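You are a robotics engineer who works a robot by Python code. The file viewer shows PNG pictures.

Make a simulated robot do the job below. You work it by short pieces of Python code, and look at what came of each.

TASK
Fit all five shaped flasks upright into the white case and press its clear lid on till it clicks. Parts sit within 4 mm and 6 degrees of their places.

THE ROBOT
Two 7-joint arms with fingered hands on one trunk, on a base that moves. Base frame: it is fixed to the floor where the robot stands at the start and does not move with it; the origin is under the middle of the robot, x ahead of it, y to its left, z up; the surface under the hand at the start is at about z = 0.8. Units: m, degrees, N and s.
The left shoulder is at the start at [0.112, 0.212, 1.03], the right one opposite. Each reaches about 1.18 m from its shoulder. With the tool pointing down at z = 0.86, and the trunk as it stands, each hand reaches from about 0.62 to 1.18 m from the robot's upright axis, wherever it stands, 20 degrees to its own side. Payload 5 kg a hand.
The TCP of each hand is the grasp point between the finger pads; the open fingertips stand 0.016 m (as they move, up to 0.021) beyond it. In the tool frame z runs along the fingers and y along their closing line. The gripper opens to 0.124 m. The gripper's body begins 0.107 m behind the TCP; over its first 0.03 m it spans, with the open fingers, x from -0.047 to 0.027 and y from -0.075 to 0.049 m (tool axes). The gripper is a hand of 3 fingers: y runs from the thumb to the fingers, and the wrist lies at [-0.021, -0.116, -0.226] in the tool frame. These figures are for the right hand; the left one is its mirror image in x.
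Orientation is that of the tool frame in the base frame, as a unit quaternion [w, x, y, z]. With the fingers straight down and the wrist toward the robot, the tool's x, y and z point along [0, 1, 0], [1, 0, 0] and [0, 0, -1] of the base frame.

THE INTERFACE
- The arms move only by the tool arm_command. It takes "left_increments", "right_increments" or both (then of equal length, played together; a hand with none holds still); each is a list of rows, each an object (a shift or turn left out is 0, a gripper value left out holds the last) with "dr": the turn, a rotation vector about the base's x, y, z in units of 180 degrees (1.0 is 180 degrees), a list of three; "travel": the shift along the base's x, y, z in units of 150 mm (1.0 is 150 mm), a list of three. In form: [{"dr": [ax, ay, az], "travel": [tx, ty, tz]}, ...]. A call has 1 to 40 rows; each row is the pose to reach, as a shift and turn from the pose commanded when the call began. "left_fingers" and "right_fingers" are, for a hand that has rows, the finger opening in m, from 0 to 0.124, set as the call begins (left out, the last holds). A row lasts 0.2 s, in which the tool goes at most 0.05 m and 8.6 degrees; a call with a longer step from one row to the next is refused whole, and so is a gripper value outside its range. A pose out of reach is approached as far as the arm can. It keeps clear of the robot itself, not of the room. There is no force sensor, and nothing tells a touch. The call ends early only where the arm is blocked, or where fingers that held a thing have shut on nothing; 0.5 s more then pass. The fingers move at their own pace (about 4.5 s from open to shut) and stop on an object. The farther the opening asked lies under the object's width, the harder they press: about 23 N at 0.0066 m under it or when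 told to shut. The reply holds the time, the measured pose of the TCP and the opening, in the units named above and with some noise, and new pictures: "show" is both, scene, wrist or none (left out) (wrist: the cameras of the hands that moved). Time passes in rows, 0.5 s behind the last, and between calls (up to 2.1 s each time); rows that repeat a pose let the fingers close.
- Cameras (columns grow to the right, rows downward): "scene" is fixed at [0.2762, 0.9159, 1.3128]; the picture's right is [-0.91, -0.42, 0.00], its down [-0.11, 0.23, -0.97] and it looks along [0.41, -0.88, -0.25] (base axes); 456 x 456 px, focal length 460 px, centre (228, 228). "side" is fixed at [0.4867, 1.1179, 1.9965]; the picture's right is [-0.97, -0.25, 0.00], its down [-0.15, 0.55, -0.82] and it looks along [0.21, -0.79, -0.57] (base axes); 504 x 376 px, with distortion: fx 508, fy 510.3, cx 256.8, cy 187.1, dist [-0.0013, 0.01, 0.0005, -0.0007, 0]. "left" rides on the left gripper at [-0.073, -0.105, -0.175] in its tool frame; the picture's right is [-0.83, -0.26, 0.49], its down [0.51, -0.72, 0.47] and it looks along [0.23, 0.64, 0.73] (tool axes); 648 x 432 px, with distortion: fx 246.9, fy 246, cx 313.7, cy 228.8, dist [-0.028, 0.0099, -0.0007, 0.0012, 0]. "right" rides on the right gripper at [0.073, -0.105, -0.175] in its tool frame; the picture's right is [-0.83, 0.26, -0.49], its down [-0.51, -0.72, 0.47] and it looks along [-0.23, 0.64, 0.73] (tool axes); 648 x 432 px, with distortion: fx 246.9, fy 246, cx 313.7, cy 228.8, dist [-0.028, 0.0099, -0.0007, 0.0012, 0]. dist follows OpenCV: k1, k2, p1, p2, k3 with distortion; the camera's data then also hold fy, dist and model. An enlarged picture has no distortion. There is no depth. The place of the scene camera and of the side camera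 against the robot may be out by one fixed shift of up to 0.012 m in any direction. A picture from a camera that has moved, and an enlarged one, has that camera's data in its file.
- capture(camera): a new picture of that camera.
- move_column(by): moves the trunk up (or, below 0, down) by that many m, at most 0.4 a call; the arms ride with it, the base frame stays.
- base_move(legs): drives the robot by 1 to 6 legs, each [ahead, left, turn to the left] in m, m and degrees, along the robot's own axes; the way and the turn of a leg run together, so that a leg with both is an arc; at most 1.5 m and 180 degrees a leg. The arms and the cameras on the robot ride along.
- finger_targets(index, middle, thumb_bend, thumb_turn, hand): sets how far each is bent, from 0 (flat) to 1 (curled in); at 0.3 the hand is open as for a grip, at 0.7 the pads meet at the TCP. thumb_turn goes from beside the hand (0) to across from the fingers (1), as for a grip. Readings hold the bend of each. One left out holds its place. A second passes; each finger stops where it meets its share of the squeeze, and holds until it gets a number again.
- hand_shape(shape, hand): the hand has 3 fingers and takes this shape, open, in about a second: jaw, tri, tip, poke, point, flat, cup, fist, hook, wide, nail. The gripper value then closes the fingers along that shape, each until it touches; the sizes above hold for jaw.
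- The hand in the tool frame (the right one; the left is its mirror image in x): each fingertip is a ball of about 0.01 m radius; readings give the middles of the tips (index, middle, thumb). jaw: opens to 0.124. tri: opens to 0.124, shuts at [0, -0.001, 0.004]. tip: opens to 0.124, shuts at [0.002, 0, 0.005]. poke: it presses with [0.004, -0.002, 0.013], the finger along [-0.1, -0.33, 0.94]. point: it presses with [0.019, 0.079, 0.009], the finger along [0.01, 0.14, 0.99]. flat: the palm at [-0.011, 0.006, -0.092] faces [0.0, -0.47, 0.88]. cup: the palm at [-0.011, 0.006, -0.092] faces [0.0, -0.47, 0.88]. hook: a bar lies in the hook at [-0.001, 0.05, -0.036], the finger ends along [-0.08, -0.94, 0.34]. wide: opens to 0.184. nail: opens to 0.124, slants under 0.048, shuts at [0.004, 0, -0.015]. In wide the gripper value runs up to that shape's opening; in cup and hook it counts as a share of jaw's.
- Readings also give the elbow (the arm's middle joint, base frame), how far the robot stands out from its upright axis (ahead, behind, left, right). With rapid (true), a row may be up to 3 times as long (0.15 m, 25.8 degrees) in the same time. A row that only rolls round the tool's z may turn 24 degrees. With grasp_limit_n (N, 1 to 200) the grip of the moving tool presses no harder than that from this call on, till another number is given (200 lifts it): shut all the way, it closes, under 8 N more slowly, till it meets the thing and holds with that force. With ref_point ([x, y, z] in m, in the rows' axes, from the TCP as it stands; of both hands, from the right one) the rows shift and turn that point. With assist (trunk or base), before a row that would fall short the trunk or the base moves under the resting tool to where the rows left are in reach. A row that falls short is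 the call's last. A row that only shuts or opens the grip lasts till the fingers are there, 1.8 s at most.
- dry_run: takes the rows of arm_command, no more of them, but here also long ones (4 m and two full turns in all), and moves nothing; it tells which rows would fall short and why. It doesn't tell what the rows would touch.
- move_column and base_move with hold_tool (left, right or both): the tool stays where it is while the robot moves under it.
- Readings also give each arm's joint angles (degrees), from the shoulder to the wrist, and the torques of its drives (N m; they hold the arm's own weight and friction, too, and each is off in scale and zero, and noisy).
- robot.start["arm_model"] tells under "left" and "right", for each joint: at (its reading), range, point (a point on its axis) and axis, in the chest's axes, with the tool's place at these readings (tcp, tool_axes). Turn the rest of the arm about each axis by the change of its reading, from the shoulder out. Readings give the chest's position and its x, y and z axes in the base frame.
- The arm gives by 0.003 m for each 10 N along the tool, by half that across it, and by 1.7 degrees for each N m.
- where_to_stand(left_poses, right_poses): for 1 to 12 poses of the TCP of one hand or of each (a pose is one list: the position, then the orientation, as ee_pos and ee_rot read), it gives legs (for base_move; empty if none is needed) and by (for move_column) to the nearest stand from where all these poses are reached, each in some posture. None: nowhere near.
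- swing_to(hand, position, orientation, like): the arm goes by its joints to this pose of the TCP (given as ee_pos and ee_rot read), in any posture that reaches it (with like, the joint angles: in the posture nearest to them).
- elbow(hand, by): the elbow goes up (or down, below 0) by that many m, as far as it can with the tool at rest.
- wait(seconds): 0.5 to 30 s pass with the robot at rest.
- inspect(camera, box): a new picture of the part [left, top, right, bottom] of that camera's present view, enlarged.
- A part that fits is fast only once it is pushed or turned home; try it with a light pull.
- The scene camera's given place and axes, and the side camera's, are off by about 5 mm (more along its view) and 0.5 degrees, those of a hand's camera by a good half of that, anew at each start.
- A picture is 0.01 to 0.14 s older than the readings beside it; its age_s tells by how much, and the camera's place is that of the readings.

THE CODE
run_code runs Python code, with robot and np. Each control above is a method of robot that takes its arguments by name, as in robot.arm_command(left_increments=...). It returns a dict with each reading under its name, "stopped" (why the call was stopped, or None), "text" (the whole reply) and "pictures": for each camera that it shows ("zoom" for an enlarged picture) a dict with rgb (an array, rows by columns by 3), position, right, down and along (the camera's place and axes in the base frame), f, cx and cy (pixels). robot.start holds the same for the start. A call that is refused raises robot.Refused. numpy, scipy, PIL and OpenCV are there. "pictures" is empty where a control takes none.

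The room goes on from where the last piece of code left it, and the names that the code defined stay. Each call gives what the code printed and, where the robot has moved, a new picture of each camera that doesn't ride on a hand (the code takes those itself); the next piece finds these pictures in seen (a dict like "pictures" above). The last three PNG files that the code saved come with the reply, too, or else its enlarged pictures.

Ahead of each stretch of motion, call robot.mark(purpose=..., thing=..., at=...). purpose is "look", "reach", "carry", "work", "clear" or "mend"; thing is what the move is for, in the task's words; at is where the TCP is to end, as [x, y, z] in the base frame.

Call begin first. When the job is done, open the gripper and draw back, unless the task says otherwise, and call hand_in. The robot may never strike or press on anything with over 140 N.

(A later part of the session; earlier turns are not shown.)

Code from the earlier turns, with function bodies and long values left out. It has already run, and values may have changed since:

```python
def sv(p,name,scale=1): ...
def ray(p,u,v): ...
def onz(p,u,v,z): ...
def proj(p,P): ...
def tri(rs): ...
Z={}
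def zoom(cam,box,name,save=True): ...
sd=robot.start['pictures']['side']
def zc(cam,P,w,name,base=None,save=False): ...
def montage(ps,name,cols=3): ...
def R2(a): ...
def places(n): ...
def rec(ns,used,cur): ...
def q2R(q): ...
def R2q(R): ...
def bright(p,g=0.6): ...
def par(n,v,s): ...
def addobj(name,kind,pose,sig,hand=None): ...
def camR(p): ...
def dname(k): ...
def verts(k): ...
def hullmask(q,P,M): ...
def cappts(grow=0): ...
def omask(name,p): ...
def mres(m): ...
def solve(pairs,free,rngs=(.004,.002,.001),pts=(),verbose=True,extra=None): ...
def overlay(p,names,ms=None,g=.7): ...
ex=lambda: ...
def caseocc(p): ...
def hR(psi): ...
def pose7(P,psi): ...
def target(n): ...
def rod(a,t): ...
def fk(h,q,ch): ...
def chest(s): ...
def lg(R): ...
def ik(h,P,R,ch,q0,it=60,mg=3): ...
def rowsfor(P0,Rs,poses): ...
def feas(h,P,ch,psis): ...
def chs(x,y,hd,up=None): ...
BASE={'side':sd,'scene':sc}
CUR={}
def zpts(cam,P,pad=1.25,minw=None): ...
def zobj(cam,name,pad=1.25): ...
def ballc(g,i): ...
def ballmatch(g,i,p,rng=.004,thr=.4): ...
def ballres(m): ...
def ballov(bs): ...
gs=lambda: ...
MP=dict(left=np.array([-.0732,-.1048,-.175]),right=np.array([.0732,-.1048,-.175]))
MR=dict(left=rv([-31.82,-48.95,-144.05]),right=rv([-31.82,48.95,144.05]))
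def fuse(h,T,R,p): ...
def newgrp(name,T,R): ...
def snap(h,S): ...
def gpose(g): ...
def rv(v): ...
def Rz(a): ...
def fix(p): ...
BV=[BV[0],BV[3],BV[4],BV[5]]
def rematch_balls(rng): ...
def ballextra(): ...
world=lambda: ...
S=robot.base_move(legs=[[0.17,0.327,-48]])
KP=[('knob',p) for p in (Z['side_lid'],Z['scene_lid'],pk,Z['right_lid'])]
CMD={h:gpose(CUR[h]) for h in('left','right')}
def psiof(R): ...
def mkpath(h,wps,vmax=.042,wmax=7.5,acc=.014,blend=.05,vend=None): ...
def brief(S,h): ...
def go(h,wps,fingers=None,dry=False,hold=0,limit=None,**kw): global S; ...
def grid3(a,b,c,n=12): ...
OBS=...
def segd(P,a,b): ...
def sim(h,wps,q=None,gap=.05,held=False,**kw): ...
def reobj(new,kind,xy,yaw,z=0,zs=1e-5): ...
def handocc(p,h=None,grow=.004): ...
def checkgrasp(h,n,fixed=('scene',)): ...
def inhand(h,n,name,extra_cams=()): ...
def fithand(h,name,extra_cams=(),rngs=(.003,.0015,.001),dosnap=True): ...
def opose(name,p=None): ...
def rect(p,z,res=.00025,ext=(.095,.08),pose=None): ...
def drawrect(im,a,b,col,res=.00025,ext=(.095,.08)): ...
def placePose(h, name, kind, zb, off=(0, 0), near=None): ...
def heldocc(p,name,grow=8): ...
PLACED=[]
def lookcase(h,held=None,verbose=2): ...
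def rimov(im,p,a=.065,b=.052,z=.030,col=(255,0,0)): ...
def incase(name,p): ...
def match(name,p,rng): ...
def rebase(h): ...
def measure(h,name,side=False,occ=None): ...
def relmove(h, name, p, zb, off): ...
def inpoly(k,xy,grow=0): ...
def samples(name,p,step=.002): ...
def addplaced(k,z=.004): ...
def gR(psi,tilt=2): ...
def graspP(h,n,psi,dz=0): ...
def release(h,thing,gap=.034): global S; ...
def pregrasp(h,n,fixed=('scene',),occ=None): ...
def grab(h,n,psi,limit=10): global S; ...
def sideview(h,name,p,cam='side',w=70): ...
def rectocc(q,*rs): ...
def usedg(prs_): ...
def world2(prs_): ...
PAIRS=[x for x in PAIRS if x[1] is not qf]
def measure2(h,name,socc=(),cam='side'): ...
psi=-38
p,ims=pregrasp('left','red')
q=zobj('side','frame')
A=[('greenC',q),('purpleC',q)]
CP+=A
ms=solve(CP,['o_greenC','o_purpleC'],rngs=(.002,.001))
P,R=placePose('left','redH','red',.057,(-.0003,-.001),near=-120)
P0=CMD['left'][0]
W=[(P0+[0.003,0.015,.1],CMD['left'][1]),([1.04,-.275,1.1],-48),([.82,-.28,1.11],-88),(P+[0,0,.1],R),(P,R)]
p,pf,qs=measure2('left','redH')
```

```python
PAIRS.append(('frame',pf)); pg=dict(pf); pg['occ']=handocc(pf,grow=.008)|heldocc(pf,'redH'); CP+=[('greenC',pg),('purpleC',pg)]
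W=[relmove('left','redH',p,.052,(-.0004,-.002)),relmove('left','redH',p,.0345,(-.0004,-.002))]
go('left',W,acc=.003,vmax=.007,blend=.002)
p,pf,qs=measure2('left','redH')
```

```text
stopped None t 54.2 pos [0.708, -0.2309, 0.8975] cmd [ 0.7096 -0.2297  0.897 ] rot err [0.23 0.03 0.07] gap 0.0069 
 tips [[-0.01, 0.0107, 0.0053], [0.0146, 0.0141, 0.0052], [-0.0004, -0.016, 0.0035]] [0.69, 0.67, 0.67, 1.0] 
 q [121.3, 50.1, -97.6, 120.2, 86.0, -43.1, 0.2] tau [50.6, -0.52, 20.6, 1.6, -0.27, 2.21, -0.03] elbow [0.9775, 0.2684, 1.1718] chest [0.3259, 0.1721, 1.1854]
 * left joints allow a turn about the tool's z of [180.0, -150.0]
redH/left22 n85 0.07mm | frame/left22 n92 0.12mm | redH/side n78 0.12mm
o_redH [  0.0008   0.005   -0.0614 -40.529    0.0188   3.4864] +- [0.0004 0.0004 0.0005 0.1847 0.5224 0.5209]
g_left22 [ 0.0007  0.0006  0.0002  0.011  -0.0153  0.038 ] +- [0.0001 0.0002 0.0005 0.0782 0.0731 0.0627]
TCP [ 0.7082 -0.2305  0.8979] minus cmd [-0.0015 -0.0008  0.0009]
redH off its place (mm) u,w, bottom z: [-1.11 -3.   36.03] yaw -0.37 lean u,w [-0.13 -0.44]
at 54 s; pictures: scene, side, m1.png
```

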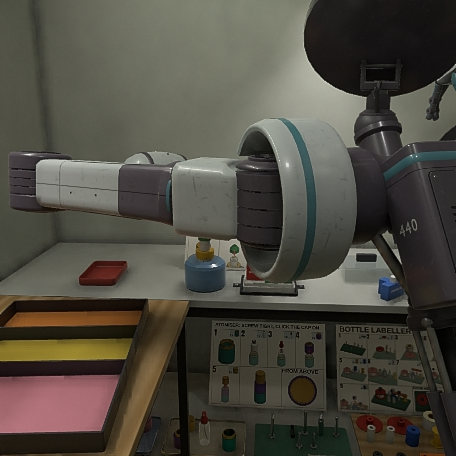

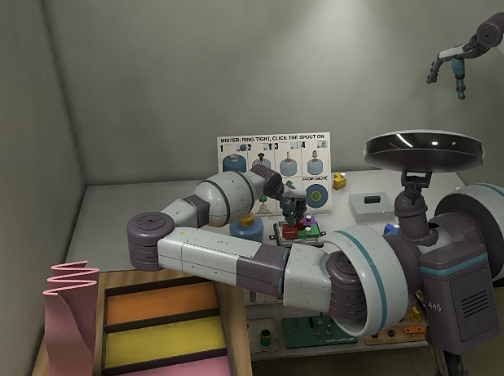

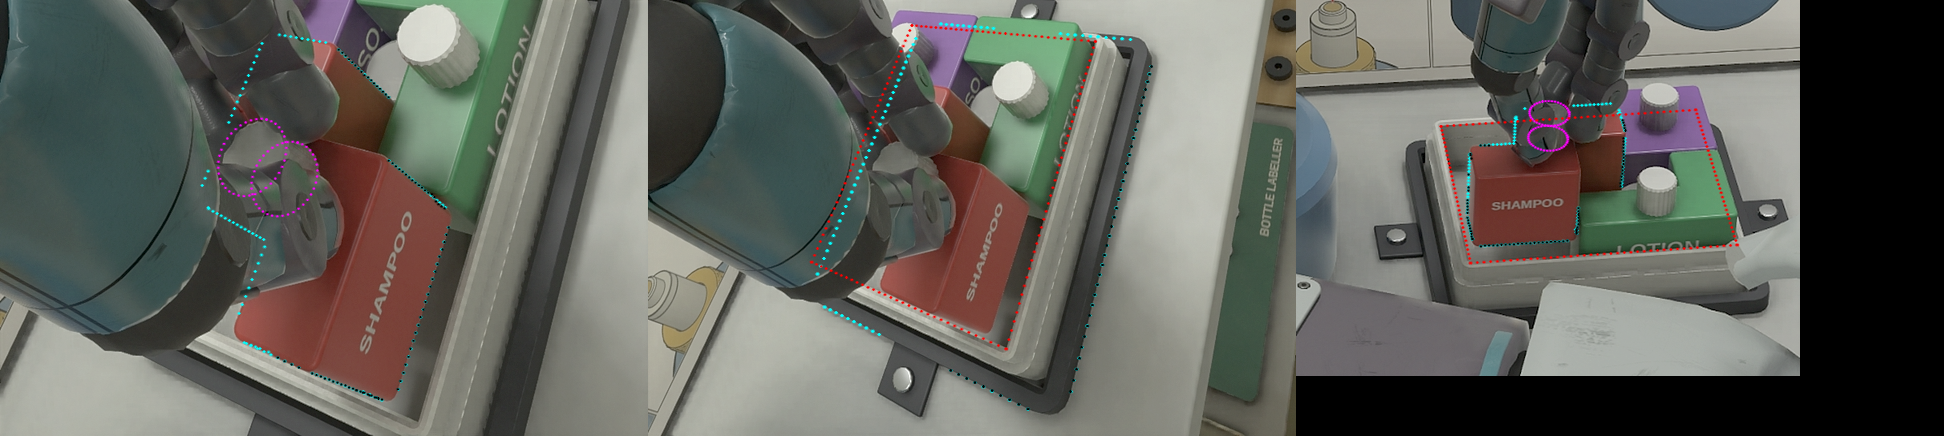

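```python
W=[relmove('left','redH',p,.0325,(-.0003,-.002)),relmove('left','redH',p,.022,(-.0001,-.001)),relmove('left','redH',p,.006,(.0003,.0012)),relmove('left','redH',p,.004,(.0003,.0013))]
go('left',W,acc=.003,vmax=.007,blend=.002)
p,pf,qs=measure2('left','redH')
```

```text
stopped None t 55.9 pos [0.7093, -0.2255, 0.8656] cmd [ 0.7094 -0.2247  0.8649] rot err [-0.06  0.38 -0.3 ] gap 0.0069 
 tips [[-0.01, 0.0107, 0.0053], [0.0146, 0.0141, 0.0052], [-0.0004, -0.016, 0.0035]] [0.69, 0.67, 0.67, 1.0] 
 q [119.6, 50.7, -99.8, 120.4, 83.0, -40.0, 0.3] tau [47.54, 0.23, 19.33, 2.75, -0.15, 1.46, -0.21] elbow [0.976, 0.2736, 1.1558] chest [0.3262, 0.1717, 1.1853]
 * left joints allow a turn about the tool's z of [180.0, -150.0]
redH/left23 n18 0.06mm | frame/left23 n92 0.12mm | redH/side n10 0.13mm
o_redH [  0.0008   0.0047  -0.0612 -41.0916  -0.0609   3.8767] +- [0.0005 0.0006 0.0008 0.8941 1.341  1.2207]
g_left23 [-0.0004 -0.0004  0.0002 -0.004   0.0049  0.0049] +- [0.0002 0.0002 0.0006 0.0793 0.0771 0.0634]
TCP [ 0.7088 -0.2258  0.8657] minus cmd [-0.0006 -0.0011  0.0008]
redH off its place (mm) u,w, bottom z: [0.62 1.08 4.07] yaw -0.90 lean u,w [ 0.14 -0.12]
at 56 s; pictures: scene, side, m1.png
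```

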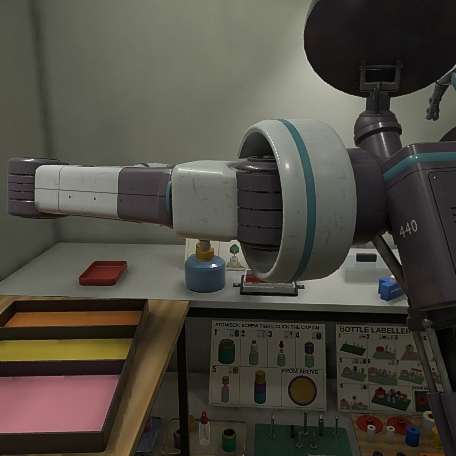

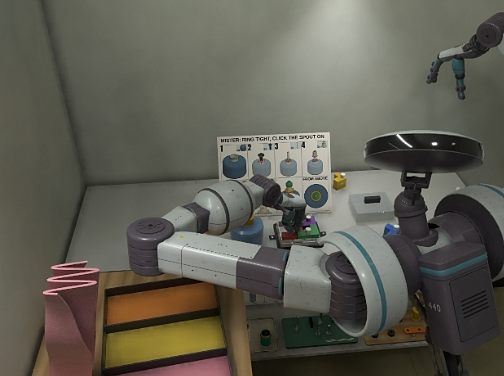

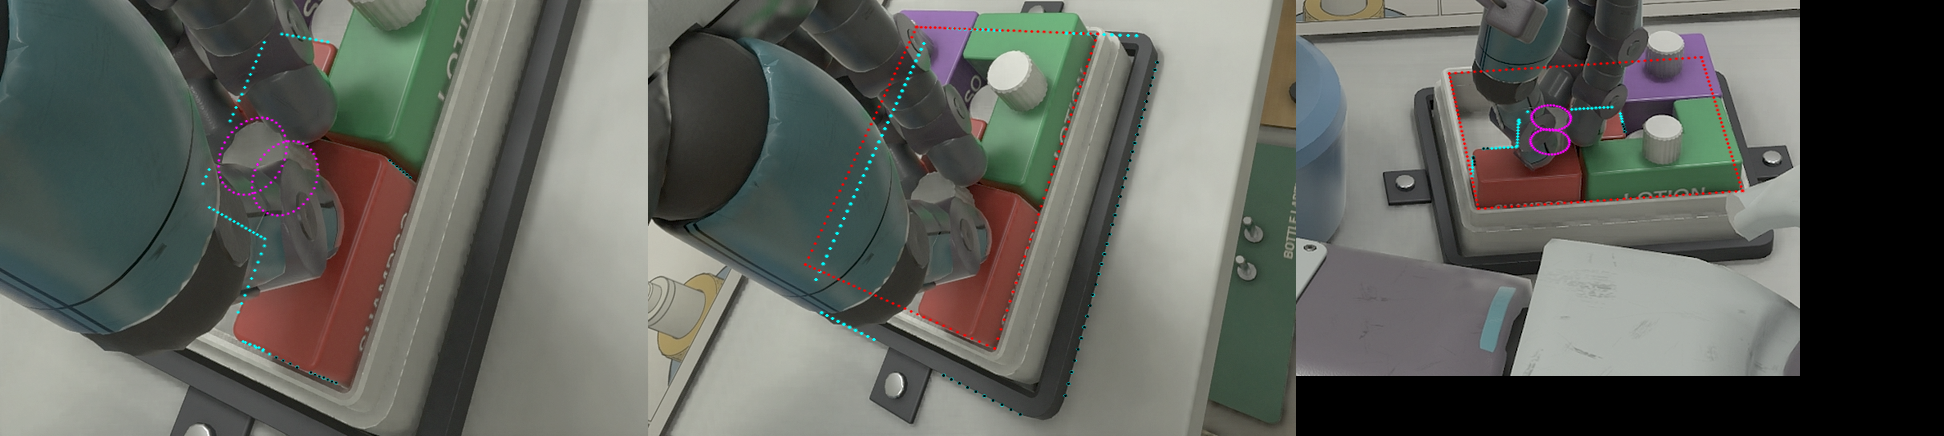

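```python
release('left','red shampoo flask')
addplaced('red',.003)
def camat(h,P,R):
    q=dict(BASE[h]); Rc=R@MR[h]; q.update(position=P+R@MP[h],right=Rc[:,0],down=Rc[:,1],along=Rc[:,2]); return q
P0=CMD['left'][0]; tf,Rf=opose('frame'); corners=np.array([[x,y,z] for x in(-.08,.08) for y in(-.07,.07) for z in(0,.08)])@Rf.T+tf
for Pk,ps_ in [([.95,-.29,1.08],-100),([.93,-.29,1.08],-115),([.98,-.29,1.08],-95),([.92,-.28,1.1],-120)]:
    W=[(P0+[0,0,.13],CMD['left'][1]),([.77,-.27,1.06],(ps_-119)/2),(Pk,ps_)]; uv=proj(camat('left',np.array(Pk),hR(ps_)),corners); print(Pk,ps_,uv.min(0),uv.max(0),camat('left',np.array(Pk),hR(ps_))['position'])
    sim('left',W,gap=.035,blend=.07)
```

```text
stopped None t 57.6 pos [0.7088, -0.2252, 0.8652] cmd [ 0.7094 -0.2247  0.8649] rot err [ 0.11  0.11 -0.18] gap 0.0408 
 tips [[-0.0083, 0.027, 0.0055], [0.0163, 0.0266, 0.0048], [0.0, -0.035, 0.0032]] [0.59, 0.59, 0.54, 1.0] 
 q [119.6, 50.6, -99.9, 120.4, 82.9, -40.0, 0.4] tau [49.57, 0.26, 19.95, 2.38, 0.12, 1.66, -0.17] elbow [0.976, 0.2736, 1.1558] chest [0.3261, 0.1717, 1.1853]
 * left joints allow a turn about the tool's z of [180.0, -150.0]
[0.95, -0.29, 1.08] -100 [462.2734 167.0915] [665.7048 324.4354] [ 0.8961 -0.1741  1.255 ]
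sim: bad 0 min elbow z 1.164 end elbow [0.9705 0.259  1.2457] q [134.  48. -92.  91. 104. -61.  -9.] {'card': (0.112, 'fing'), 'mister': (0.065, 'tip'), 'cloth': (0.067, 'fore')}
[0.93, -0.29, 1.08] -115 [429.2192 165.0027] [565.8983 290.8357] [ 0.9079 -0.1641  1.255 ]
sim: bad 0 min elbow z 1.163 end elbow [0.9702 0.2428 1.2364] q [131.  47. -89.  88. 112. -65. -26.] {'card': (0.122, 'fing'), 'mister': (0.065, 'tip'), 'cloth': (0.067, 'fore')}
[0.98, -0.29, 1.08] -95 [488.426  160.5576] [739.6767 330.0061] [ 0.9162 -0.1792  1.255 ]
sim: bad 0 min elbow z 1.163 end elbow [0.9705 0.2608 1.2464] q [134.  49. -92.  88. 102. -60.  -6.] {'card': (0.103, 'fing'), 'mister': (0.065, 'tip'), 'cloth': (0.067, 'fore')}
[0.92, -0.28, 1.1] -120 [415.0243 170.242 ] [528.3377 285.1619] [ 0.909  -0.1526  1.275 ]
sim: bad 0 min elbow z 1.164 end elbow [0.9696 0.2441 1.242 ] q [132.  47. -88.  88. 115. -68. -31.] {'card': (0.137, 'fing'), 'mister': (0.065, 'tip'), 'cloth': (0.067, 'fore')}
at 58 s; pictures: scene, side
```

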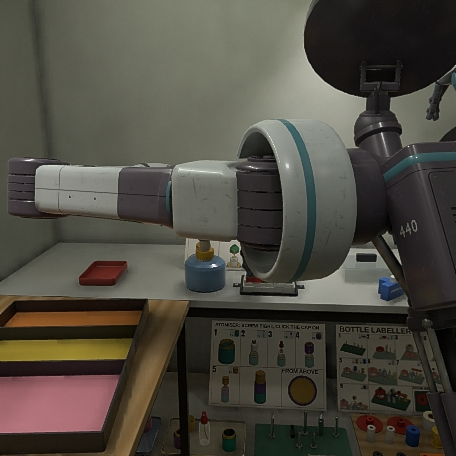

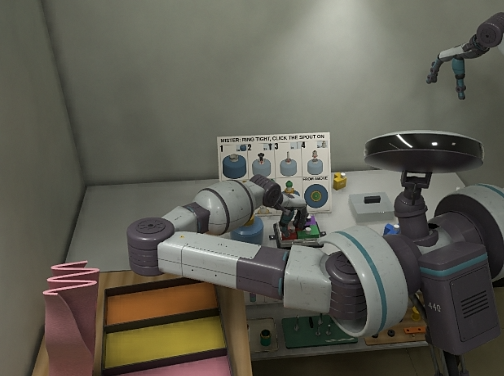

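```python
Pk=[.97,-.28,1.06]
W=[(P0+[0,0,.13],CMD['left'][1]),([.77,-.275,1.06],-118),(Pk,-118)]
sim('left',W,gap=.035,blend=.07)
robot.mark(purpose='clear',thing='red shampoo flask',at=Pk)
go('left',W,blend=.07)
snap('left',S); pf,_=lookcase('left'); p=dict(pf); p['occ']=handocc(p); q=zobj('side','frame'); rectocc(q,(385,185,504,376))
CP=[(n,x) for n in PLACED for x in(p,q)]+[('frame',pf)]
ms=solve(CP,['o_'+n for n in PLACED]+['g_'+CUR['left']],rngs=(.003,.002,.001))
for n in PLACED: incase(n,p)
montage([rimov(overlay(p,PLACED,ms),p,z=.031),rimov(overlay(q,PLACED,ms),q,z=.031),BASE['left']],'m1.png')
CMD['right']=(gpose(CUR['right'])[0],CMD['right'][1])
for psi in(-75,-80,-85,-90):
    W=[([.5,-.59,1.12],psi+8),(graspP('right','yellow',psi,.11),gR(psi)),(graspP('right','yellow',psi,.0),gR(psi))]
    sim('right',W,gap=.035,blend=.1); go('right',W,dry=True,blend=.1)
```

```text
sim: bad 0 min elbow z 1.164 end elbow [0.9721 0.2452 1.2225] q [129.  47. -88.  83. 115. -67. -36.] {'card': (0.111, 'fing'), 'mister': (0.065, 'tip'), 'cloth': (0.067, 'fore')}
stopped None t 60.8 pos [0.9693, -0.2799, 1.0597] cmd [ 0.97 -0.28  1.06] rot err [-0.28  0.31 -0.13] gap 0.0332 
 tips [[-0.0083, 0.027, 0.0055], [0.0163, 0.0266, 0.0048], [0.0002, -0.0282, 0.0037]] [0.59, 0.59, 0.59, 1.0] 
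 q [128.1, 46.9, -87.2, 82.7, 114.6, -67.1, -35.6] tau [64.34, -2.72, 21.34, -1.19, 0.55, 1.42, -0.04] elbow [0.9722, 0.2435, 1.2182] chest [0.3252, 0.1714, 1.187]
 * left joints allow a turn about the tool's z of [120.0, -210.0]
frame/left24 n184 0.10mm
g_left24 [-0.0018  0.0003 -0.0016  0.0308  0.0006  0.015 ] +- [0.0003 0.0004 0.0004 0.0697 0.0651 0.0422]
purpleC/left24 n72 0.10mm | purpleC/side n38 0.14mm | greenC/left24 n54 0.12mm | greenC/side n48 0.19mm | redC/left24 n117 0.09mm | redC/side n39 0.14mm | frame/left24 n184 0.10mm
o_purpleC [ 0.6684 -0.3016  0.0038 20.5257 -0.      0.    ] +- [0.0002 0.0002 0.0003 0.3071 0.001  0.001 ]
o_greenC [  0.6582  -0.2364   0.004  201.8323  -0.       0.    ] +- [0.0002 0.0001 0.0002 0.1815 0.001  0.001 ]
o_redC [ 0.7124 -0.2296  0.004  20.2384  0.      0.    ] +- [0.0002 0.0001 0.0002 0.1363 0.001  0.001 ]
purpleC off its place (mm) u,w, bottom z: [-0.73  0.4   3.79] yaw 0.06 lean u,w [0. 0.]
greenC off its place (mm) u,w, bottom z: [-0.46  0.01  4.02] yaw 1.37 lean u,w [0. 0.]
redC off its place (mm) u,w, bottom z: [0.67 0.47 4.  ] yaw -0.22 lean u,w [0. 0.]
sim: bad 0 min elbow z 1.351 end elbow [ 0.2188 -0.4106  1.3831] q [-24. 147.  24. 102.  61. -43. 109.] {'card': (0.035, 'cam'), 'mister': (0.325, 'cam'), 'cloth': (0.864, 'upper')}
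16 rows: every row is in reach
right fingertips at the last pose, as now bent (base frame): [[0.612, -0.675, 0.859], [0.588, -0.683, 0.858], [0.566, -0.54, 0.856]]
sim: bad 0 min elbow z 1.351 end elbow [ 0.2226 -0.4127  1.3779] q [-25. 147.  26. 102.  63. -47. 111.] {'card': (0.029, 'cam'), 'mister': (0.322, 'cam'), 'cloth': (0.864, 'upper')}
16 rows: every row is in reach
right fingertips at the last pose, as now bent (base frame): [[0.606, -0.678, 0.859], [0.582, -0.683, 0.858], [0.572, -0.539, 0.856]]
sim: bad 0 min elbow z 1.352 end elbow [ 0.2261 -0.4152  1.3715] q [-26. 147.  28. 101.  65. -51. 113.] {'card': (0.022, 'cam'), 'mister': (0.32, 'cam'), 'cloth': (0.864, 'upper')}
16 rows: every row is in reach
right fingertips at the last pose, as now bent (base frame): [[0.6, -0.68, 0.859], [0.575, -0.683, 0.858], [0.579, -0.538, 0.856]]
sim: bad 0 min elbow z 1.352 end elbow [ 0.2297 -0.4179  1.3644] q [-27. 147.  30. 100.  66. -55. 116.] {'card': (0.013, 'cam'), 'mister': (0.32, 'cam'), 'cloth': (0.864, 'upper')}
16 rows: every row is in reach
right fingertips at the last pose, as now bent (base frame): [[0.594, -0.681, 0.859], [0.569, -0.682, 0.858], [0.585, -0.538, 0.856]]
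at 61 s; pictures: scene, side, m1.png
```

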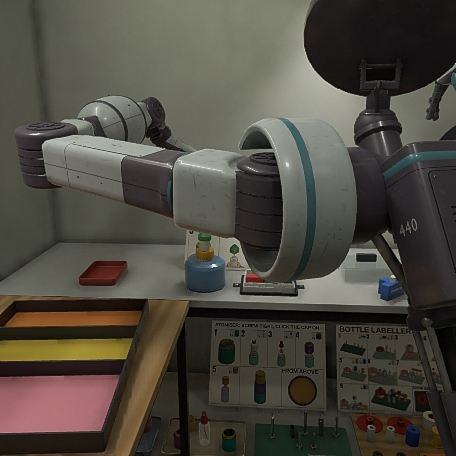

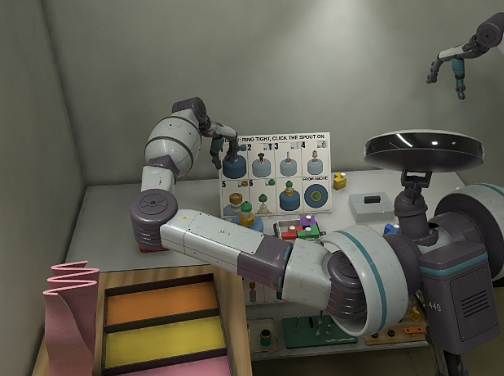

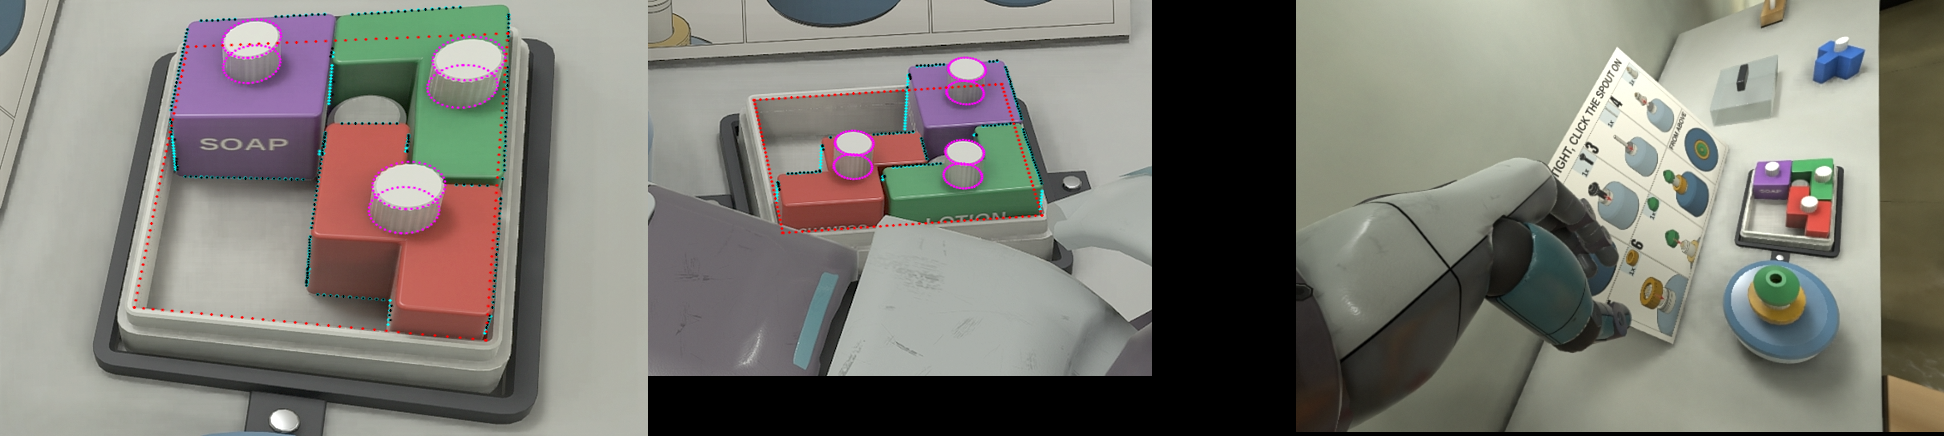

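```python
def simseq(h,seq,q=None):
    keep=CMD[h]
    for nm,W,held in seq:
        print(nm,end=' '); q=sim(h,W,q=q,gap=.03,held=held,blend=.07); CMD[h]=(np.array(W[-1][0]),hR(W[-1][1]) if np.isscalar(W[-1][1]) else W[-1][1])
    CMD[h]=keep
up=lambda P,z:np.array(P)+[0,0,z]
Py=graspP('right','yellow',-82); Ty=np.r_[target('yellow')[0],.865]; Pb=graspP('right','blue',55); Tb=np.r_[target('blue')[0],.865]; Pl=np.array([.4565,-.47,.865]); Tl_=np.array([.697,-.264,.887])
seq=[('yel',[([.5,-.59,1.12],-74),(up(Py,.11),-82),(Py,-82)],False),
('ycase',[(up(Py,.1),-82),([.54,-.48,1.0],-72),([.62,-.33,1.0],-40),(up(Ty,.12),-20),(Ty,-20)],True),
('blue',[(up(Ty,.1),-20),(up(Pb,.11),55),(Pb,55)],False),
('bcase',[(up(Pb,.1),55),([.55,-.3,1.0],-10),(up(Tb,.13),-76),(Tb,-76)],True),
('lid',[(up(Tb,.1),-76),([.55,-.34,.97],-72),(up(Pl,.1),-69),(Pl,-69)],False),
('lcase',[(up(Pl,.1),-69),([.5,-.35,.98],-69),(up(Tl_,.1),-69.5),(Tl_,-69.5)],False)]
simseq('right',seq)
allp=[(P,hR(a)) for _,W,_ in seq for P,a in W]
print(robot.dry_run(right_increments=rowsfor(*CMD['right'],allp))['text'])
```

```text
yel sim: bad 0 min elbow z 1.352 end elbow [ 0.2238 -0.4135  1.376 ] q [-25. 147.  27. 100.  67. -47. 109.] {'card': (0.022, 'cam'), 'mister': (0.327, 'cam'), 'cloth': (0.864, 'upper')}
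ycase sim: bad 0 min elbow z 1.326 end elbow [ 0.2499 -0.4295  1.3264] q [-34. 147.  49. 120.  51. -40.  80.] {'card': (0.026, 'held'), 'mister': (0.084, 'held'), 'cloth': (0.7, 'cam')}
blue sim: bad 0 min elbow z 1.217 end elbow [-0.1061 -0.3656  1.2172] q [-24. 101.  40. 125. 123. -59. -76.] {'card': (0.076, 'fing'), 'mister': (0.087, 'fing'), 'cloth': (0.7, 'cam')}
bcase sim: bad 6 min elbow z 1.120 end elbow [ 0.2737 -0.446   1.1199] q [-66. 147.  87. 121.  47. -95. 113.] {'card': (0.076, 'held'), 'mister': (0.028, 'held'), 'cloth': (0.577, 'cam')}
lid sim: bad 4 min elbow z 1.121 end elbow [-0.0333 -0.411   1.196 ] q [-48. 109.  66. 130.  45. -73.  90.] {'card': (0.091, 'fing'), 'mister': (0.049, 'tip'), 'cloth': (0.577, 'cam')}
lcase sim: bad 4 min elbow z 1.121 end elbow [ 0.2739 -0.4462  1.1212] q [ -66.  147.   89.  125.   47. -101.  108.] {'card': (0.103, 'fing'), 'mister': (0.104, 'tip'), 'cloth': (0.606, 'cam')}
right hand would fall short: row 14, 15, 16, 17, 22, 23 (row 14: joint 2 at its end (1 is at the shoulder); short by 0.05 m and 15.0 degrees; another posture of the arm reaches the last pose; with assist the robot looks for a place from which the rows are in reach)
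right fingertips at the last pose, as now bent (base frame): [[0.73, -0.326, 0.883], [0.707, -0.336, 0.882], [0.671, -0.196, 0.885]]
at 61 s; pictures: scene, side
```

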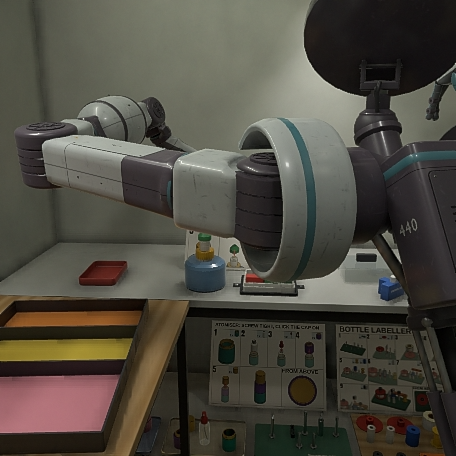

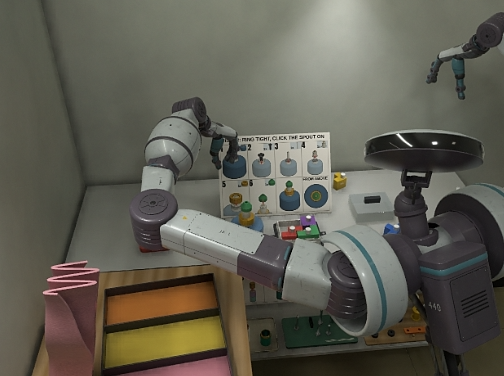

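```python
ch=chest(S); q0=np.array(S['right_joint angles']); print(q0)
wn=np.array([-.3496,.9369,0]); tf,_=opose('frame')
def swingsim(q1,verbose=False):
    wm=9;zm=9;dev=0;cm=9; A=fk('right',q0,ch)[0];B=fk('right',q1,ch)[0];tl=0
    for s in np.linspace(0,1,21):
        P,R,ps,_=fk('right',q0+(q1-q0)*s,ch); pts=np.array([P+R@x for x in([0,.091,.01],[0,-.083,.01],[0,.085,-.06],[.073,-.105,-.175])]+[ps[3],ps[5]])
        wm=min(wm,((pts-tf)@wn).min()+.392); zm=min(zm,pts[:,2].min()); dev=max(dev,segd(P[None],A,B)); cm=min(cm,np.linalg.norm(OBS['card'][:,None]-pts,axis=2).min()); tl=max(tl,np.degrees(np.arccos(-R[2,2])))
        if verbose: print(P,ps[3])
    return dict(wall=round(wm,3),zmin=round(zm,3),dev=round(dev,3),card=round(cm,3),tilt=round(tl))
for Pt,ps_ in [([.48,-.54,1.08],-74),([.54,-.58,1.05],-80)]:
    for sd_ in ([40,45,-10,100,90,-70,0],[60,45,-30,100,90,-60,0],[80,45,-50,100,90,-60,0],[100,45,-70,100,90,-60,0],[120,45,-95,100,90,-60,0]):
        q1,ok,ps=ik('right',np.array(Pt),hR(ps_),ch,sd_); print(Pt,ok,q1.round(0),ps[3],swingsim(q1))
```

```text
[ 39.3 109.   17.3 102.9 103.7 -73.8  18.6]
code54:8: RuntimeWarning: invalid value encountered in arccos
  wm=min(wm,((pts-tf)@wn).min()+.392); zm=min(zm,pts[:,2].min()); dev=max(dev,segd(P[None],A,B)); cm=min(cm,np.linalg.norm(OBS['card'][:,None]-pts,axis=2).min()); tl=max(tl,np.degrees(np.arccos(-R[2,2])))
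[0.48, -0.54, 1.08] True [  90.   54.  -32.  118.   48. -112.   59.] [ 0.067  -0.429   1.0482] {'wall': np.float64(0.116), 'zmin': np.float64(1.039), 'dev': np.float64(0.139), 'card': np.float64(0.154), 'tilt': 9}
[0.48, -0.54, 1.08] True [  93.   57.  -37.  118.   51. -109.   61.] [ 0.0531 -0.4308  1.0689] {'wall': np.float64(0.117), 'zmin': np.float64(1.04), 'dev': np.float64(0.137), 'card': np.float64(0.154), 'tilt': 10}
[0.48, -0.54, 1.08] True [ 103.   62.  -50.  118.   56. -103.   66.] [ 0.0264 -0.4318  1.1176] {'wall': np.float64(0.118), 'zmin': np.float64(1.042), 'dev': np.float64(0.132), 'card': np.float64(0.154), 'tilt': 11}
[0.48, -0.54, 1.08] True [118.  66. -69. 118.  61. -96.  70.] [ 0.0044 -0.4277  1.1749] {'wall': np.float64(0.118), 'zmin': np.float64(1.042), 'dev': np.float64(0.129), 'card': np.float64(0.154), 'tilt': 12}
[0.48, -0.54, 1.08] True [139.  67. -93. 118.  66. -88.  74.] [-0.01   -0.4176  1.2388] {'wall': np.float64(0.118), 'zmin': np.float64(1.039), 'dev': np.float64(0.127), 'card': np.float64(0.154), 'tilt': 15}
[0.54, -0.58, 1.05] True [  92.   46.  -37.  109.   39. -112.   61.] [ 0.1314 -0.4346  1.0307] {'wall': np.float64(0.06), 'zmin': np.float64(0.998), 'dev': np.float64(0.173), 'card': np.float64(0.122), 'tilt': 11}
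[0.54, -0.58, 1.05] True [  95.   49.  -42.  109.   42. -109.   64.] [ 0.1168 -0.4397  1.0534] {'wall': np.float64(0.061), 'zmin': np.float64(0.999), 'dev': np.float64(0.17), 'card': np.float64(0.122), 'tilt': 11}
[0.54, -0.58, 1.05] True [ 104.   54.  -54.  109.   49. -104.   69.] [ 0.0918 -0.4462  1.102 ] {'wall': np.float64(0.061), 'zmin': np.float64(1.0), 'dev': np.float64(0.164), 'card': np.float64(0.122), 'tilt': 13}
[0.54, -0.58, 1.05] True [117.  58. -72. 109.  55. -97.  75.] [ 0.0706 -0.4476  1.1642] {'wall': np.float64(0.061), 'zmin': np.float64(0.999), 'dev': np.float64(0.157), 'card': np.float64(0.122), 'tilt': 16}
[0.54, -0.58, 1.05] True [135.  59. -95. 109.  62. -88.  80.] [ 0.0582 -0.4404  1.2406] {'wall': np.float64(0.061), 'zmin': np.float64(0.995), 'dev': np.float64(0.15), 'card': np.float64(0.122), 'tilt': 20}
at 61 s; pictures: none, as the robot has not moved
```

```python
Pt=np.array([.5,-.55,1.08]); q1,ok,ps=ik('right',Pt,hR(-76),ch,[108,62,-57,116,58,-100,68]); print(q1,swingsim(q1,True))
keep=CMD['right']; CMD['right']=(Pt,hR(-76)); seq[0]=('yel',[(up(Py,.11),-82),(Py,-82)],False)
simseq('right',seq,q1); CMD['right']=keep
print('stand', tri([ray(fix(Z['right4']),876-648,414),ray(fix(Z['left15']),966-648,36)]), onz(fix(sd),458,207,.81))
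```

```text
[ 0.2748 -0.5921  1.2786] [-0.1565 -0.2815  1.3456]
[ 0.2581 -0.5977  1.2591] [-0.1656 -0.282   1.3252]
[ 0.2454 -0.6021  1.2388] [-0.1723 -0.2838  1.3045]
[ 0.2367 -0.6054  1.218 ] [-0.1767 -0.2868  1.2837]
[ 0.232  -0.6079  1.1973] [-0.1787 -0.291   1.2631]
[ 0.2312 -0.6095  1.1769] [-0.1783 -0.2963  1.243 ]
[ 0.2342 -0.6103  1.1573] [-0.1756 -0.3027  1.2236]
[ 0.2407 -0.6105  1.1388] [-0.1707 -0.3101  1.2052]
[ 0.2505 -0.6099  1.1218] [-0.1635 -0.3185  1.1881]
[ 0.2633 -0.6087  1.1065] [-0.1543 -0.3276  1.1724]
[ 0.2788 -0.6068  1.0931] [-0.1431 -0.3375  1.1583]
[ 0.2965 -0.6042  1.0817] [-0.1301 -0.3479  1.1461]
[ 0.3162 -0.601   1.0726] [-0.1154 -0.3587  1.136 ]
[ 0.3373 -0.597   1.0658] [-0.0992 -0.3697  1.1279]
[ 0.3597 -0.5923  1.0613] [-0.0817 -0.3808  1.1222]
[ 0.3829 -0.5869  1.0591] [-0.063  -0.3917  1.1188]
[ 0.4065 -0.5808  1.0591] [-0.0433 -0.4024  1.1179]
[ 0.4303 -0.5741  1.0613] [-0.0229 -0.4126  1.1194]
[ 0.454  -0.5667  1.0656] [-0.0019 -0.4221  1.1233]
[ 0.4773 -0.5586  1.0719] [ 0.0195 -0.4308  1.1296]
[ 0.5  -0.55  1.08] [ 0.0411 -0.4386  1.1384]
[ 108.916    60.5746  -57.597   115.2926   56.2743 -101.8699   69.162 ] {'wall': np.float64(0.102), 'zmin': np.float64(1.035), 'dev': np.float64(0.14), 'card': np.float64(0.143), 'tilt': 12}
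yel sim: bad 0 min elbow z 1.051 end elbow [ 0.1106 -0.4382  1.0511] q [ 97.  51. -67. 100.  39. -88.  77.] {'card': (0.022, 'cam'), 'mister': (0.327, 'cam'), 'cloth': (0.864, 'upper')}
ycase sim: bad 0 min elbow z 1.018 end elbow [ 0.1843 -0.4326  1.0183] q [ 95.  41. -71. 120.  48. -74.  46.] {'card': (0.026, 'held'), 'mister': (0.084, 'held'), 'cloth': (0.7, 'cam')}
blue sim: bad 0 min elbow z 1.025 end elbow [-0.1217 -0.3531  1.1296] q [ 84.  82. -62. 125. 115. -69. -70.] {'card': (0.076, 'fing'), 'mister': (0.087, 'fing'), 'cloth': (0.7, 'cam')}
bcase sim: bad 0 min elbow z 1.056 end elbow [ 0.3454 -0.4122  1.0563] q [ 106.   23.  -84.  115.   42. -110.  109.] {'card': (0.076, 'held'), 'mister': (0.028, 'held'), 'cloth': (0.573, 'fore')}
lid sim: bad 0 min elbow z 1.063 end elbow [-0.0462 -0.4004  1.1149] q [100.  72. -78. 130.  43. -81.  81.] {'card': (0.091, 'fing'), 'mister': (0.049, 'tip'), 'cloth': (0.573, 'fore')}
lcase sim: bad 0 min elbow z 1.072 end elbow [ 0.2886 -0.4342  1.0718] q [ 107.   30.  -83.  124.   43. -108.  104.] {'card': (0.103, 'fing'), 'mister': (0.104, 'tip'), 'cloth': (0.606, 'cam')}
stand (array([ 0.154 , -0.5599,  0.9044]), [0.0007850497064881502, 0.0007850497064882911]) [ 0.1327 -0.5743  0.81  ]
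at 61 s; pictures: none, as the robot has not moved
```

```python
psi=-81
robot.mark(purpose='reach',thing='yellow oil flask',at=graspP('right','yellow',psi).tolist())
S=robot.swing_to(hand='right',position=Pt.tolist(),orientation=R2q(hR(-76)),like=q1.tolist()); CMD['right']=(Pt,hR(-76)); brief(S,'right')
snap('right',S); NEW=[(n,zobj('right',n)) for n in('yellow',)]; pk2=zobj('right','knob',3.5)
solve(NEW,['g_'+CUR['right']],rngs=(.005,.002,.001),verbose=2); PAIRS+=NEW
if pk2: KP.append(('knob',pk2))
CMD['right']=(gpose(CUR['right'])[0],CMD['right'][1]); print(CMD['right'][0])
W=[(graspP('right','yellow',psi,.11),gR(psi)),(graspP('right','yellow',psi,.028),gR(psi))]
sim('right',W,gap=.08,blend=.07,vmax=.02)
montage([BASE['right']]+[overlay(p,[n]) for n,p in NEW]+([overlay(pk2,['knob'])] if pk2 else []),'m1.png')
```

```text
stopped None t 65.3 pos [0.5002, -0.5498, 1.0803] cmd [ 0.5  -0.55  1.08] rot err [ 0.11  0.01 -0.11] gap 0.124 
 tips [[0.0085, 0.0706, 0.0042], [-0.0165, 0.0719, 0.0049], [-0.0003, -0.0713, 0.0015]] [0.3, 0.3, 0.3, 0.97] 
 q [107.0, 59.8, -54.9, 115.1, 55.4, -103.1, 68.4] tau [32.33, 5.96, 15.52, 2.27, -0.67, 0.65, 0.08] elbow [0.0463, -0.4399, 1.1295] chest [0.325, 0.1715, 1.1867]
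yellow/right25 n117 0.08mm
g_right25 [ 0.0004 -0.0006 -0.0002 -0.0685 -0.0144  0.0016] +- [0.0003 0.0004 0.0005 0.0691 0.0673 0.0706]
[ 0.5006 -0.5506  1.0798]
sim: bad 0 min elbow z 1.051 end elbow [ 0.109  -0.438   1.0512] q [ 96.  51. -64. 102.  38. -90.  76.] {'card': (0.041, 'palm'), 'mister': (0.335, 'cam'), 'cloth': (0.864, 'upper')}
at 65 s; pictures: scene, side, m1.png
```

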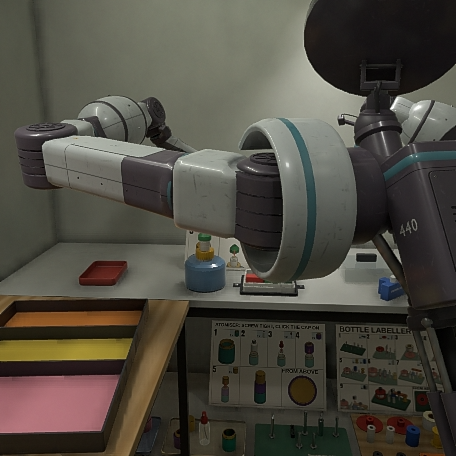

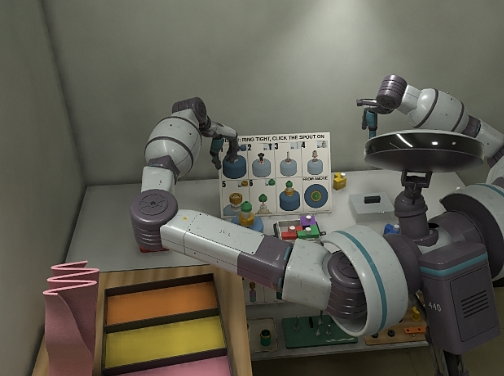

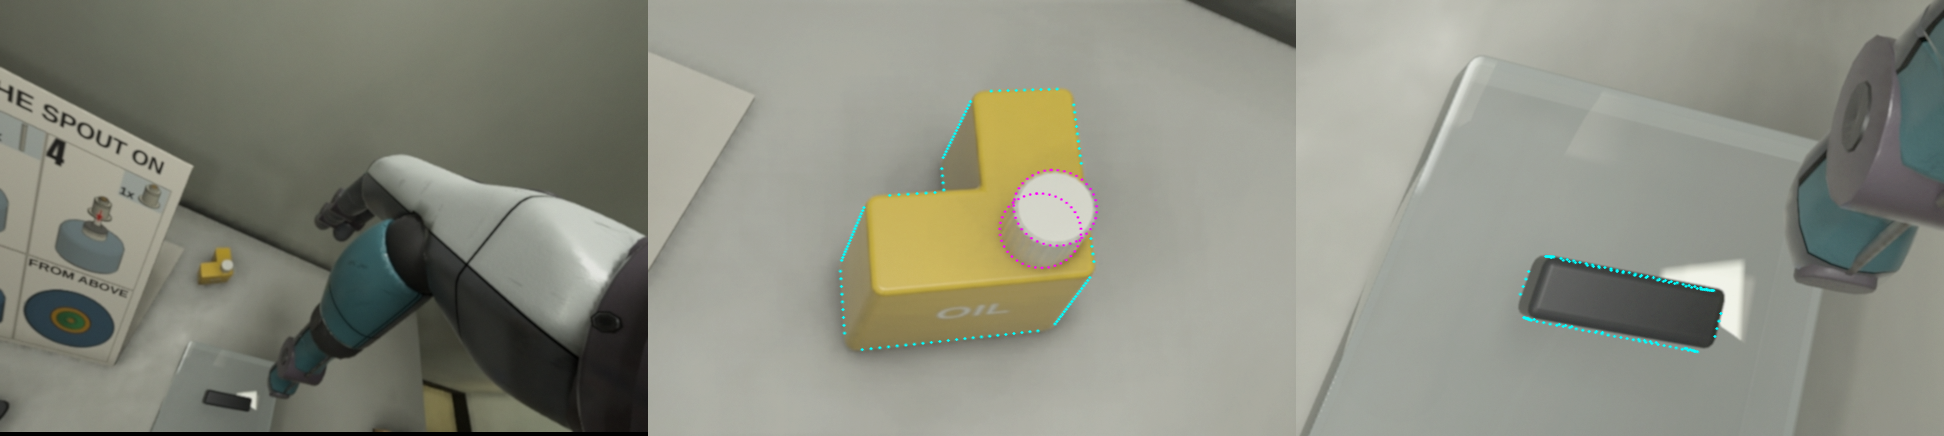

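```python
go('right',W,fingers=.035,blend=.07,vmax=.02,acc=.008)
p,ims=pregrasp('right','yellow',('side',)); g=CUR['right']
pb=zpts('right',[ballc(g,i)[0] for i in range(3)],pad=2); ims.append(ballov([ballmatch(g,i,pb,.002) for i in range(2)]))
T,R=gpose(g); ims.append(zpts('side',T+R@MP['right'],minw=100)); ims.append(zpts('left',T+R@MP['right'],minw=200)); ims.append(BASE['right'])
montage([x for x in ims if x is not None],'m1.png')
```

```text
stopped None t 68.3 pos [0.5847, -0.6089, 0.8879] cmd [ 0.5853 -0.6104  0.8888] rot err [ 0.04  0.04 -0.05] gap 0.0351 
 tips [[0.0083, 0.0269, 0.005], [-0.0155, 0.0271, 0.0051], [0.0001, -0.0285, 0.004]] [0.59, 0.59, 0.59, 1.0] 
 q [96.1, 50.6, -63.7, 102.1, 37.6, -90.0, 75.2] tau [37.39, 8.64, 16.78, 5.51, -0.92, 0.59, 0.16] elbow [0.1126, -0.4371, 1.0501] chest [0.324, 0.1727, 1.1862]
 * right joints allow a turn about the tool's z of [100.0, -230.0]
yellow/right26 n75 0.07mm
g_right26 [ 0.0011 -0.0023 -0.     -0.0565 -0.0184  0.0005] +- [0.0001 0.0002 0.0003 0.0778 0.0758 0.0735]
TCP [ 0.5857 -0.6107  0.8884] minus cmd [ 0.0004 -0.0004 -0.0004] cap base from TCP (level axes) [-0.0036  0.0004  0.0429]
at 68 s; pictures: scene, side, m1.png
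```

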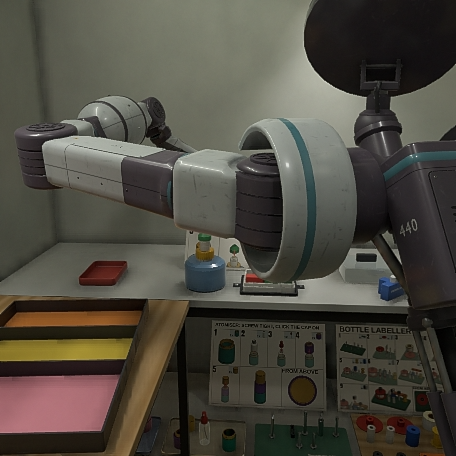

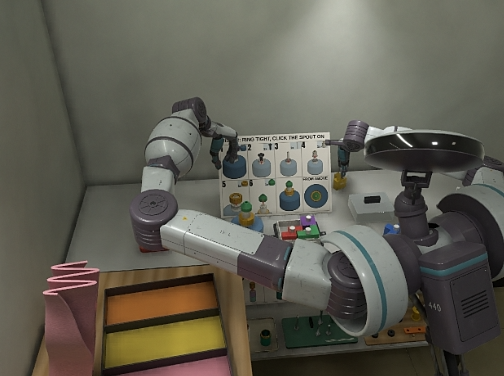

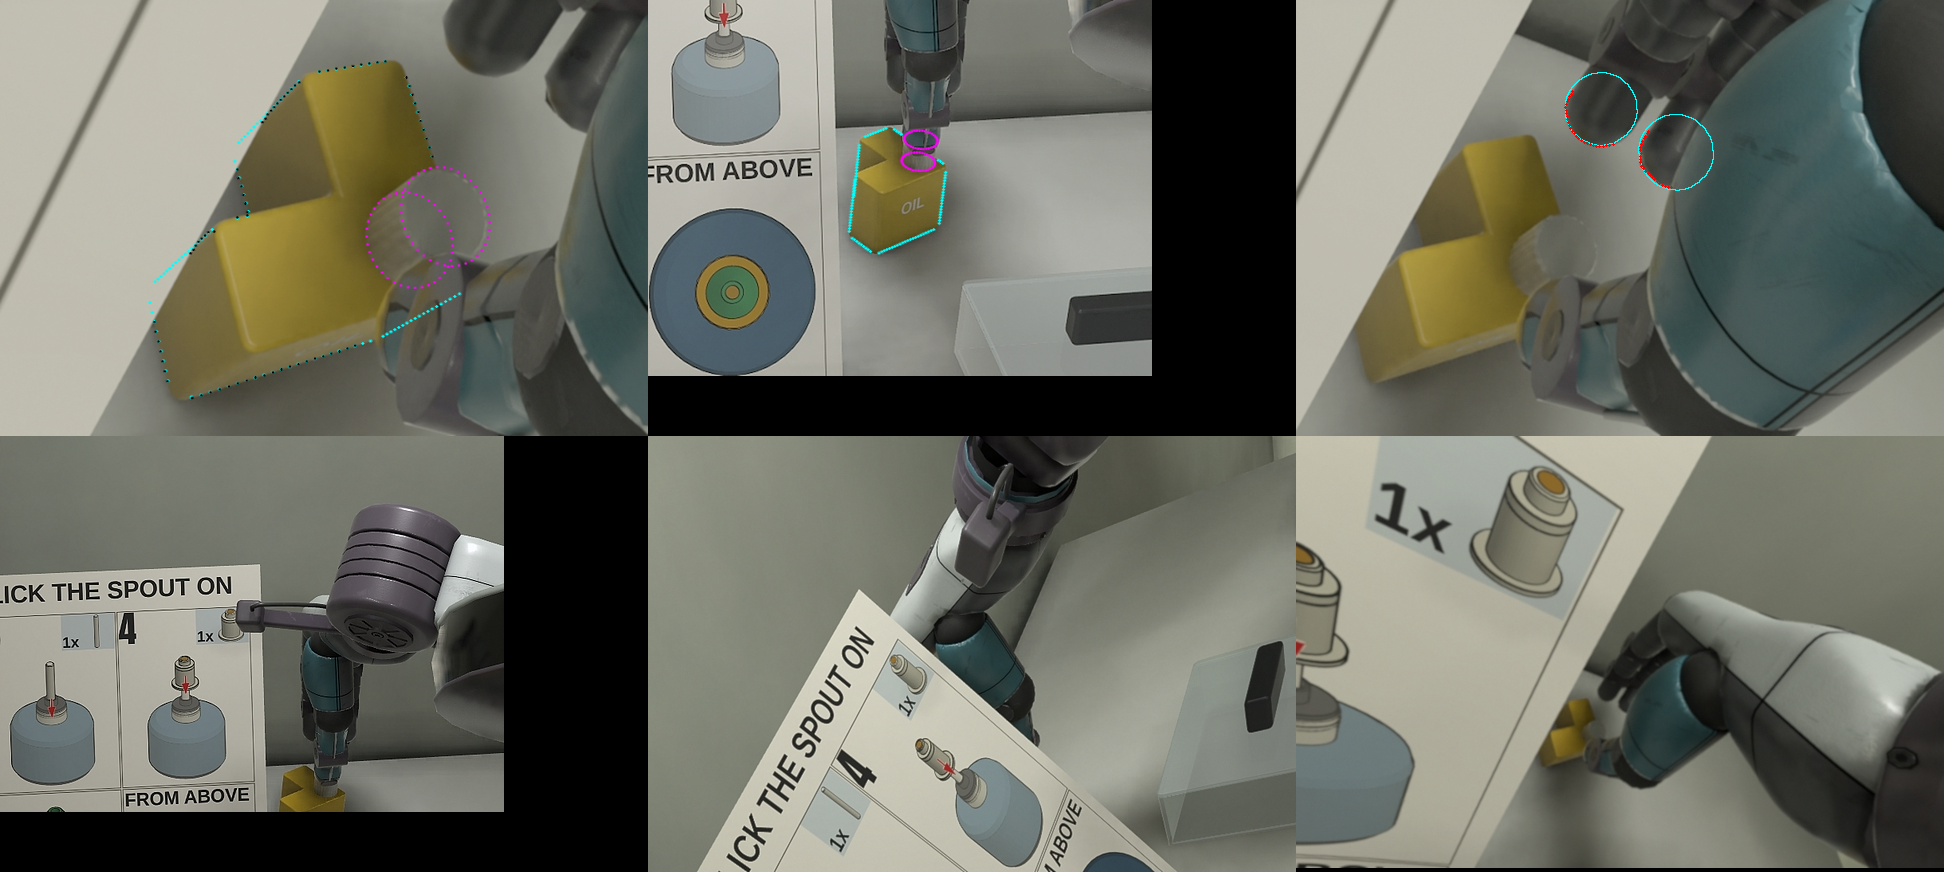

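```python
PAIRS.append(('yellow',p)); BV.append((g,[0,1],pb)); rematch_balls(.0015)
grab('right','yellow',psi)
pp=inhand('right','yellow','yellowH',('side',))
P,R=placePose('right','yellowH','yellow',.057,(.0005,.0007),near=-20); P0=CMD['right'][0]; print(P,psiof(R))
W=[(P0+[-.012,0,.11],CMD['right'][1]),([.53,-.48,1.01],-72),([.62,-.33,1.01],-40),(P+[0,0,.07],R),(P,R)]
sim('right',W,held=True,gap=.01,blend=.06); go('right',W,dry=True,blend=.06)
```

```text
stopped None t 69.3 pos [0.5843, -0.6099, 0.8612] cmd [ 0.5853 -0.6104  0.8608] rot err [ 0.04  0.04 -0.05] gap 0.0354 
 tips [[0.0083, 0.0269, 0.005], [-0.0155, 0.0271, 0.0051], [0.0001, -0.0285, 0.004]] [0.59, 0.59, 0.59, 1.0] 
 q [94.7, 50.7, -65.1, 101.5, 36.3, -87.8, 76.4] tau [37.72, 8.6, 16.56, 5.69, -0.88, 0.59, 0.18] elbow [0.1065, -0.4354, 1.0428] chest [0.3241, 0.1727, 1.1863]
 * right joints allow a turn about the tool's z of [100.0, -230.0]
stopped None t 71.0 pos [0.5843, -0.6096, 0.8614] cmd [ 0.5853 -0.6104  0.8608] rot err [0.04 0.05 0.06] gap 0.0102 
 tips [[0.009, 0.0134, 0.0049], [-0.0159, 0.0145, 0.0056], [-0.0001, -0.016, 0.003]] [0.68, 0.68, 0.66, 1.0] 
 q [94.7, 50.7, -65.1, 101.5, 36.3, -87.8, 76.4] tau [37.11, 8.87, 16.59, 5.87, -0.93, 0.53, 0.13] elbow [0.1065, -0.4354, 1.0428] chest [0.3241, 0.1727, 1.1863]
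 * right joints allow a turn about the tool's z of [100.0, -230.0]
yellowH/right27 n23 0.04mm | yellowH/side n89 0.12mm
o_yellowH [-0.0008 -0.003  -0.0592 38.3145  0.2048  1.1965] +- [0.001  0.0007 0.0009 0.3021 0.5496 0.8201]
g_right27 [ 0.0007 -0.0002  0.0004  0.0009 -0.0038  0.0014] +- [0.0006 0.0007 0.0006 0.0799 0.0799 0.0792]
[ 0.7121 -0.2968  0.9167] -17.85128638818677
sim: bad 0 min elbow z 1.029 end elbow [ 0.1914 -0.4349  1.0292] q [ 97.  40. -66. 121.  51. -77.  43.] {'card': (0.034, 'cam'), 'mister': (0.081, 'held'), 'cloth': (0.701, 'cam')}
16 rows: every row is in reach
right fingertips at the last pose, as now bent (base frame): [[0.726, -0.291, 0.912], [0.72, -0.315, 0.913], [0.696, -0.291, 0.914]]
at 71 s; pictures: scene, side, m1.png
```

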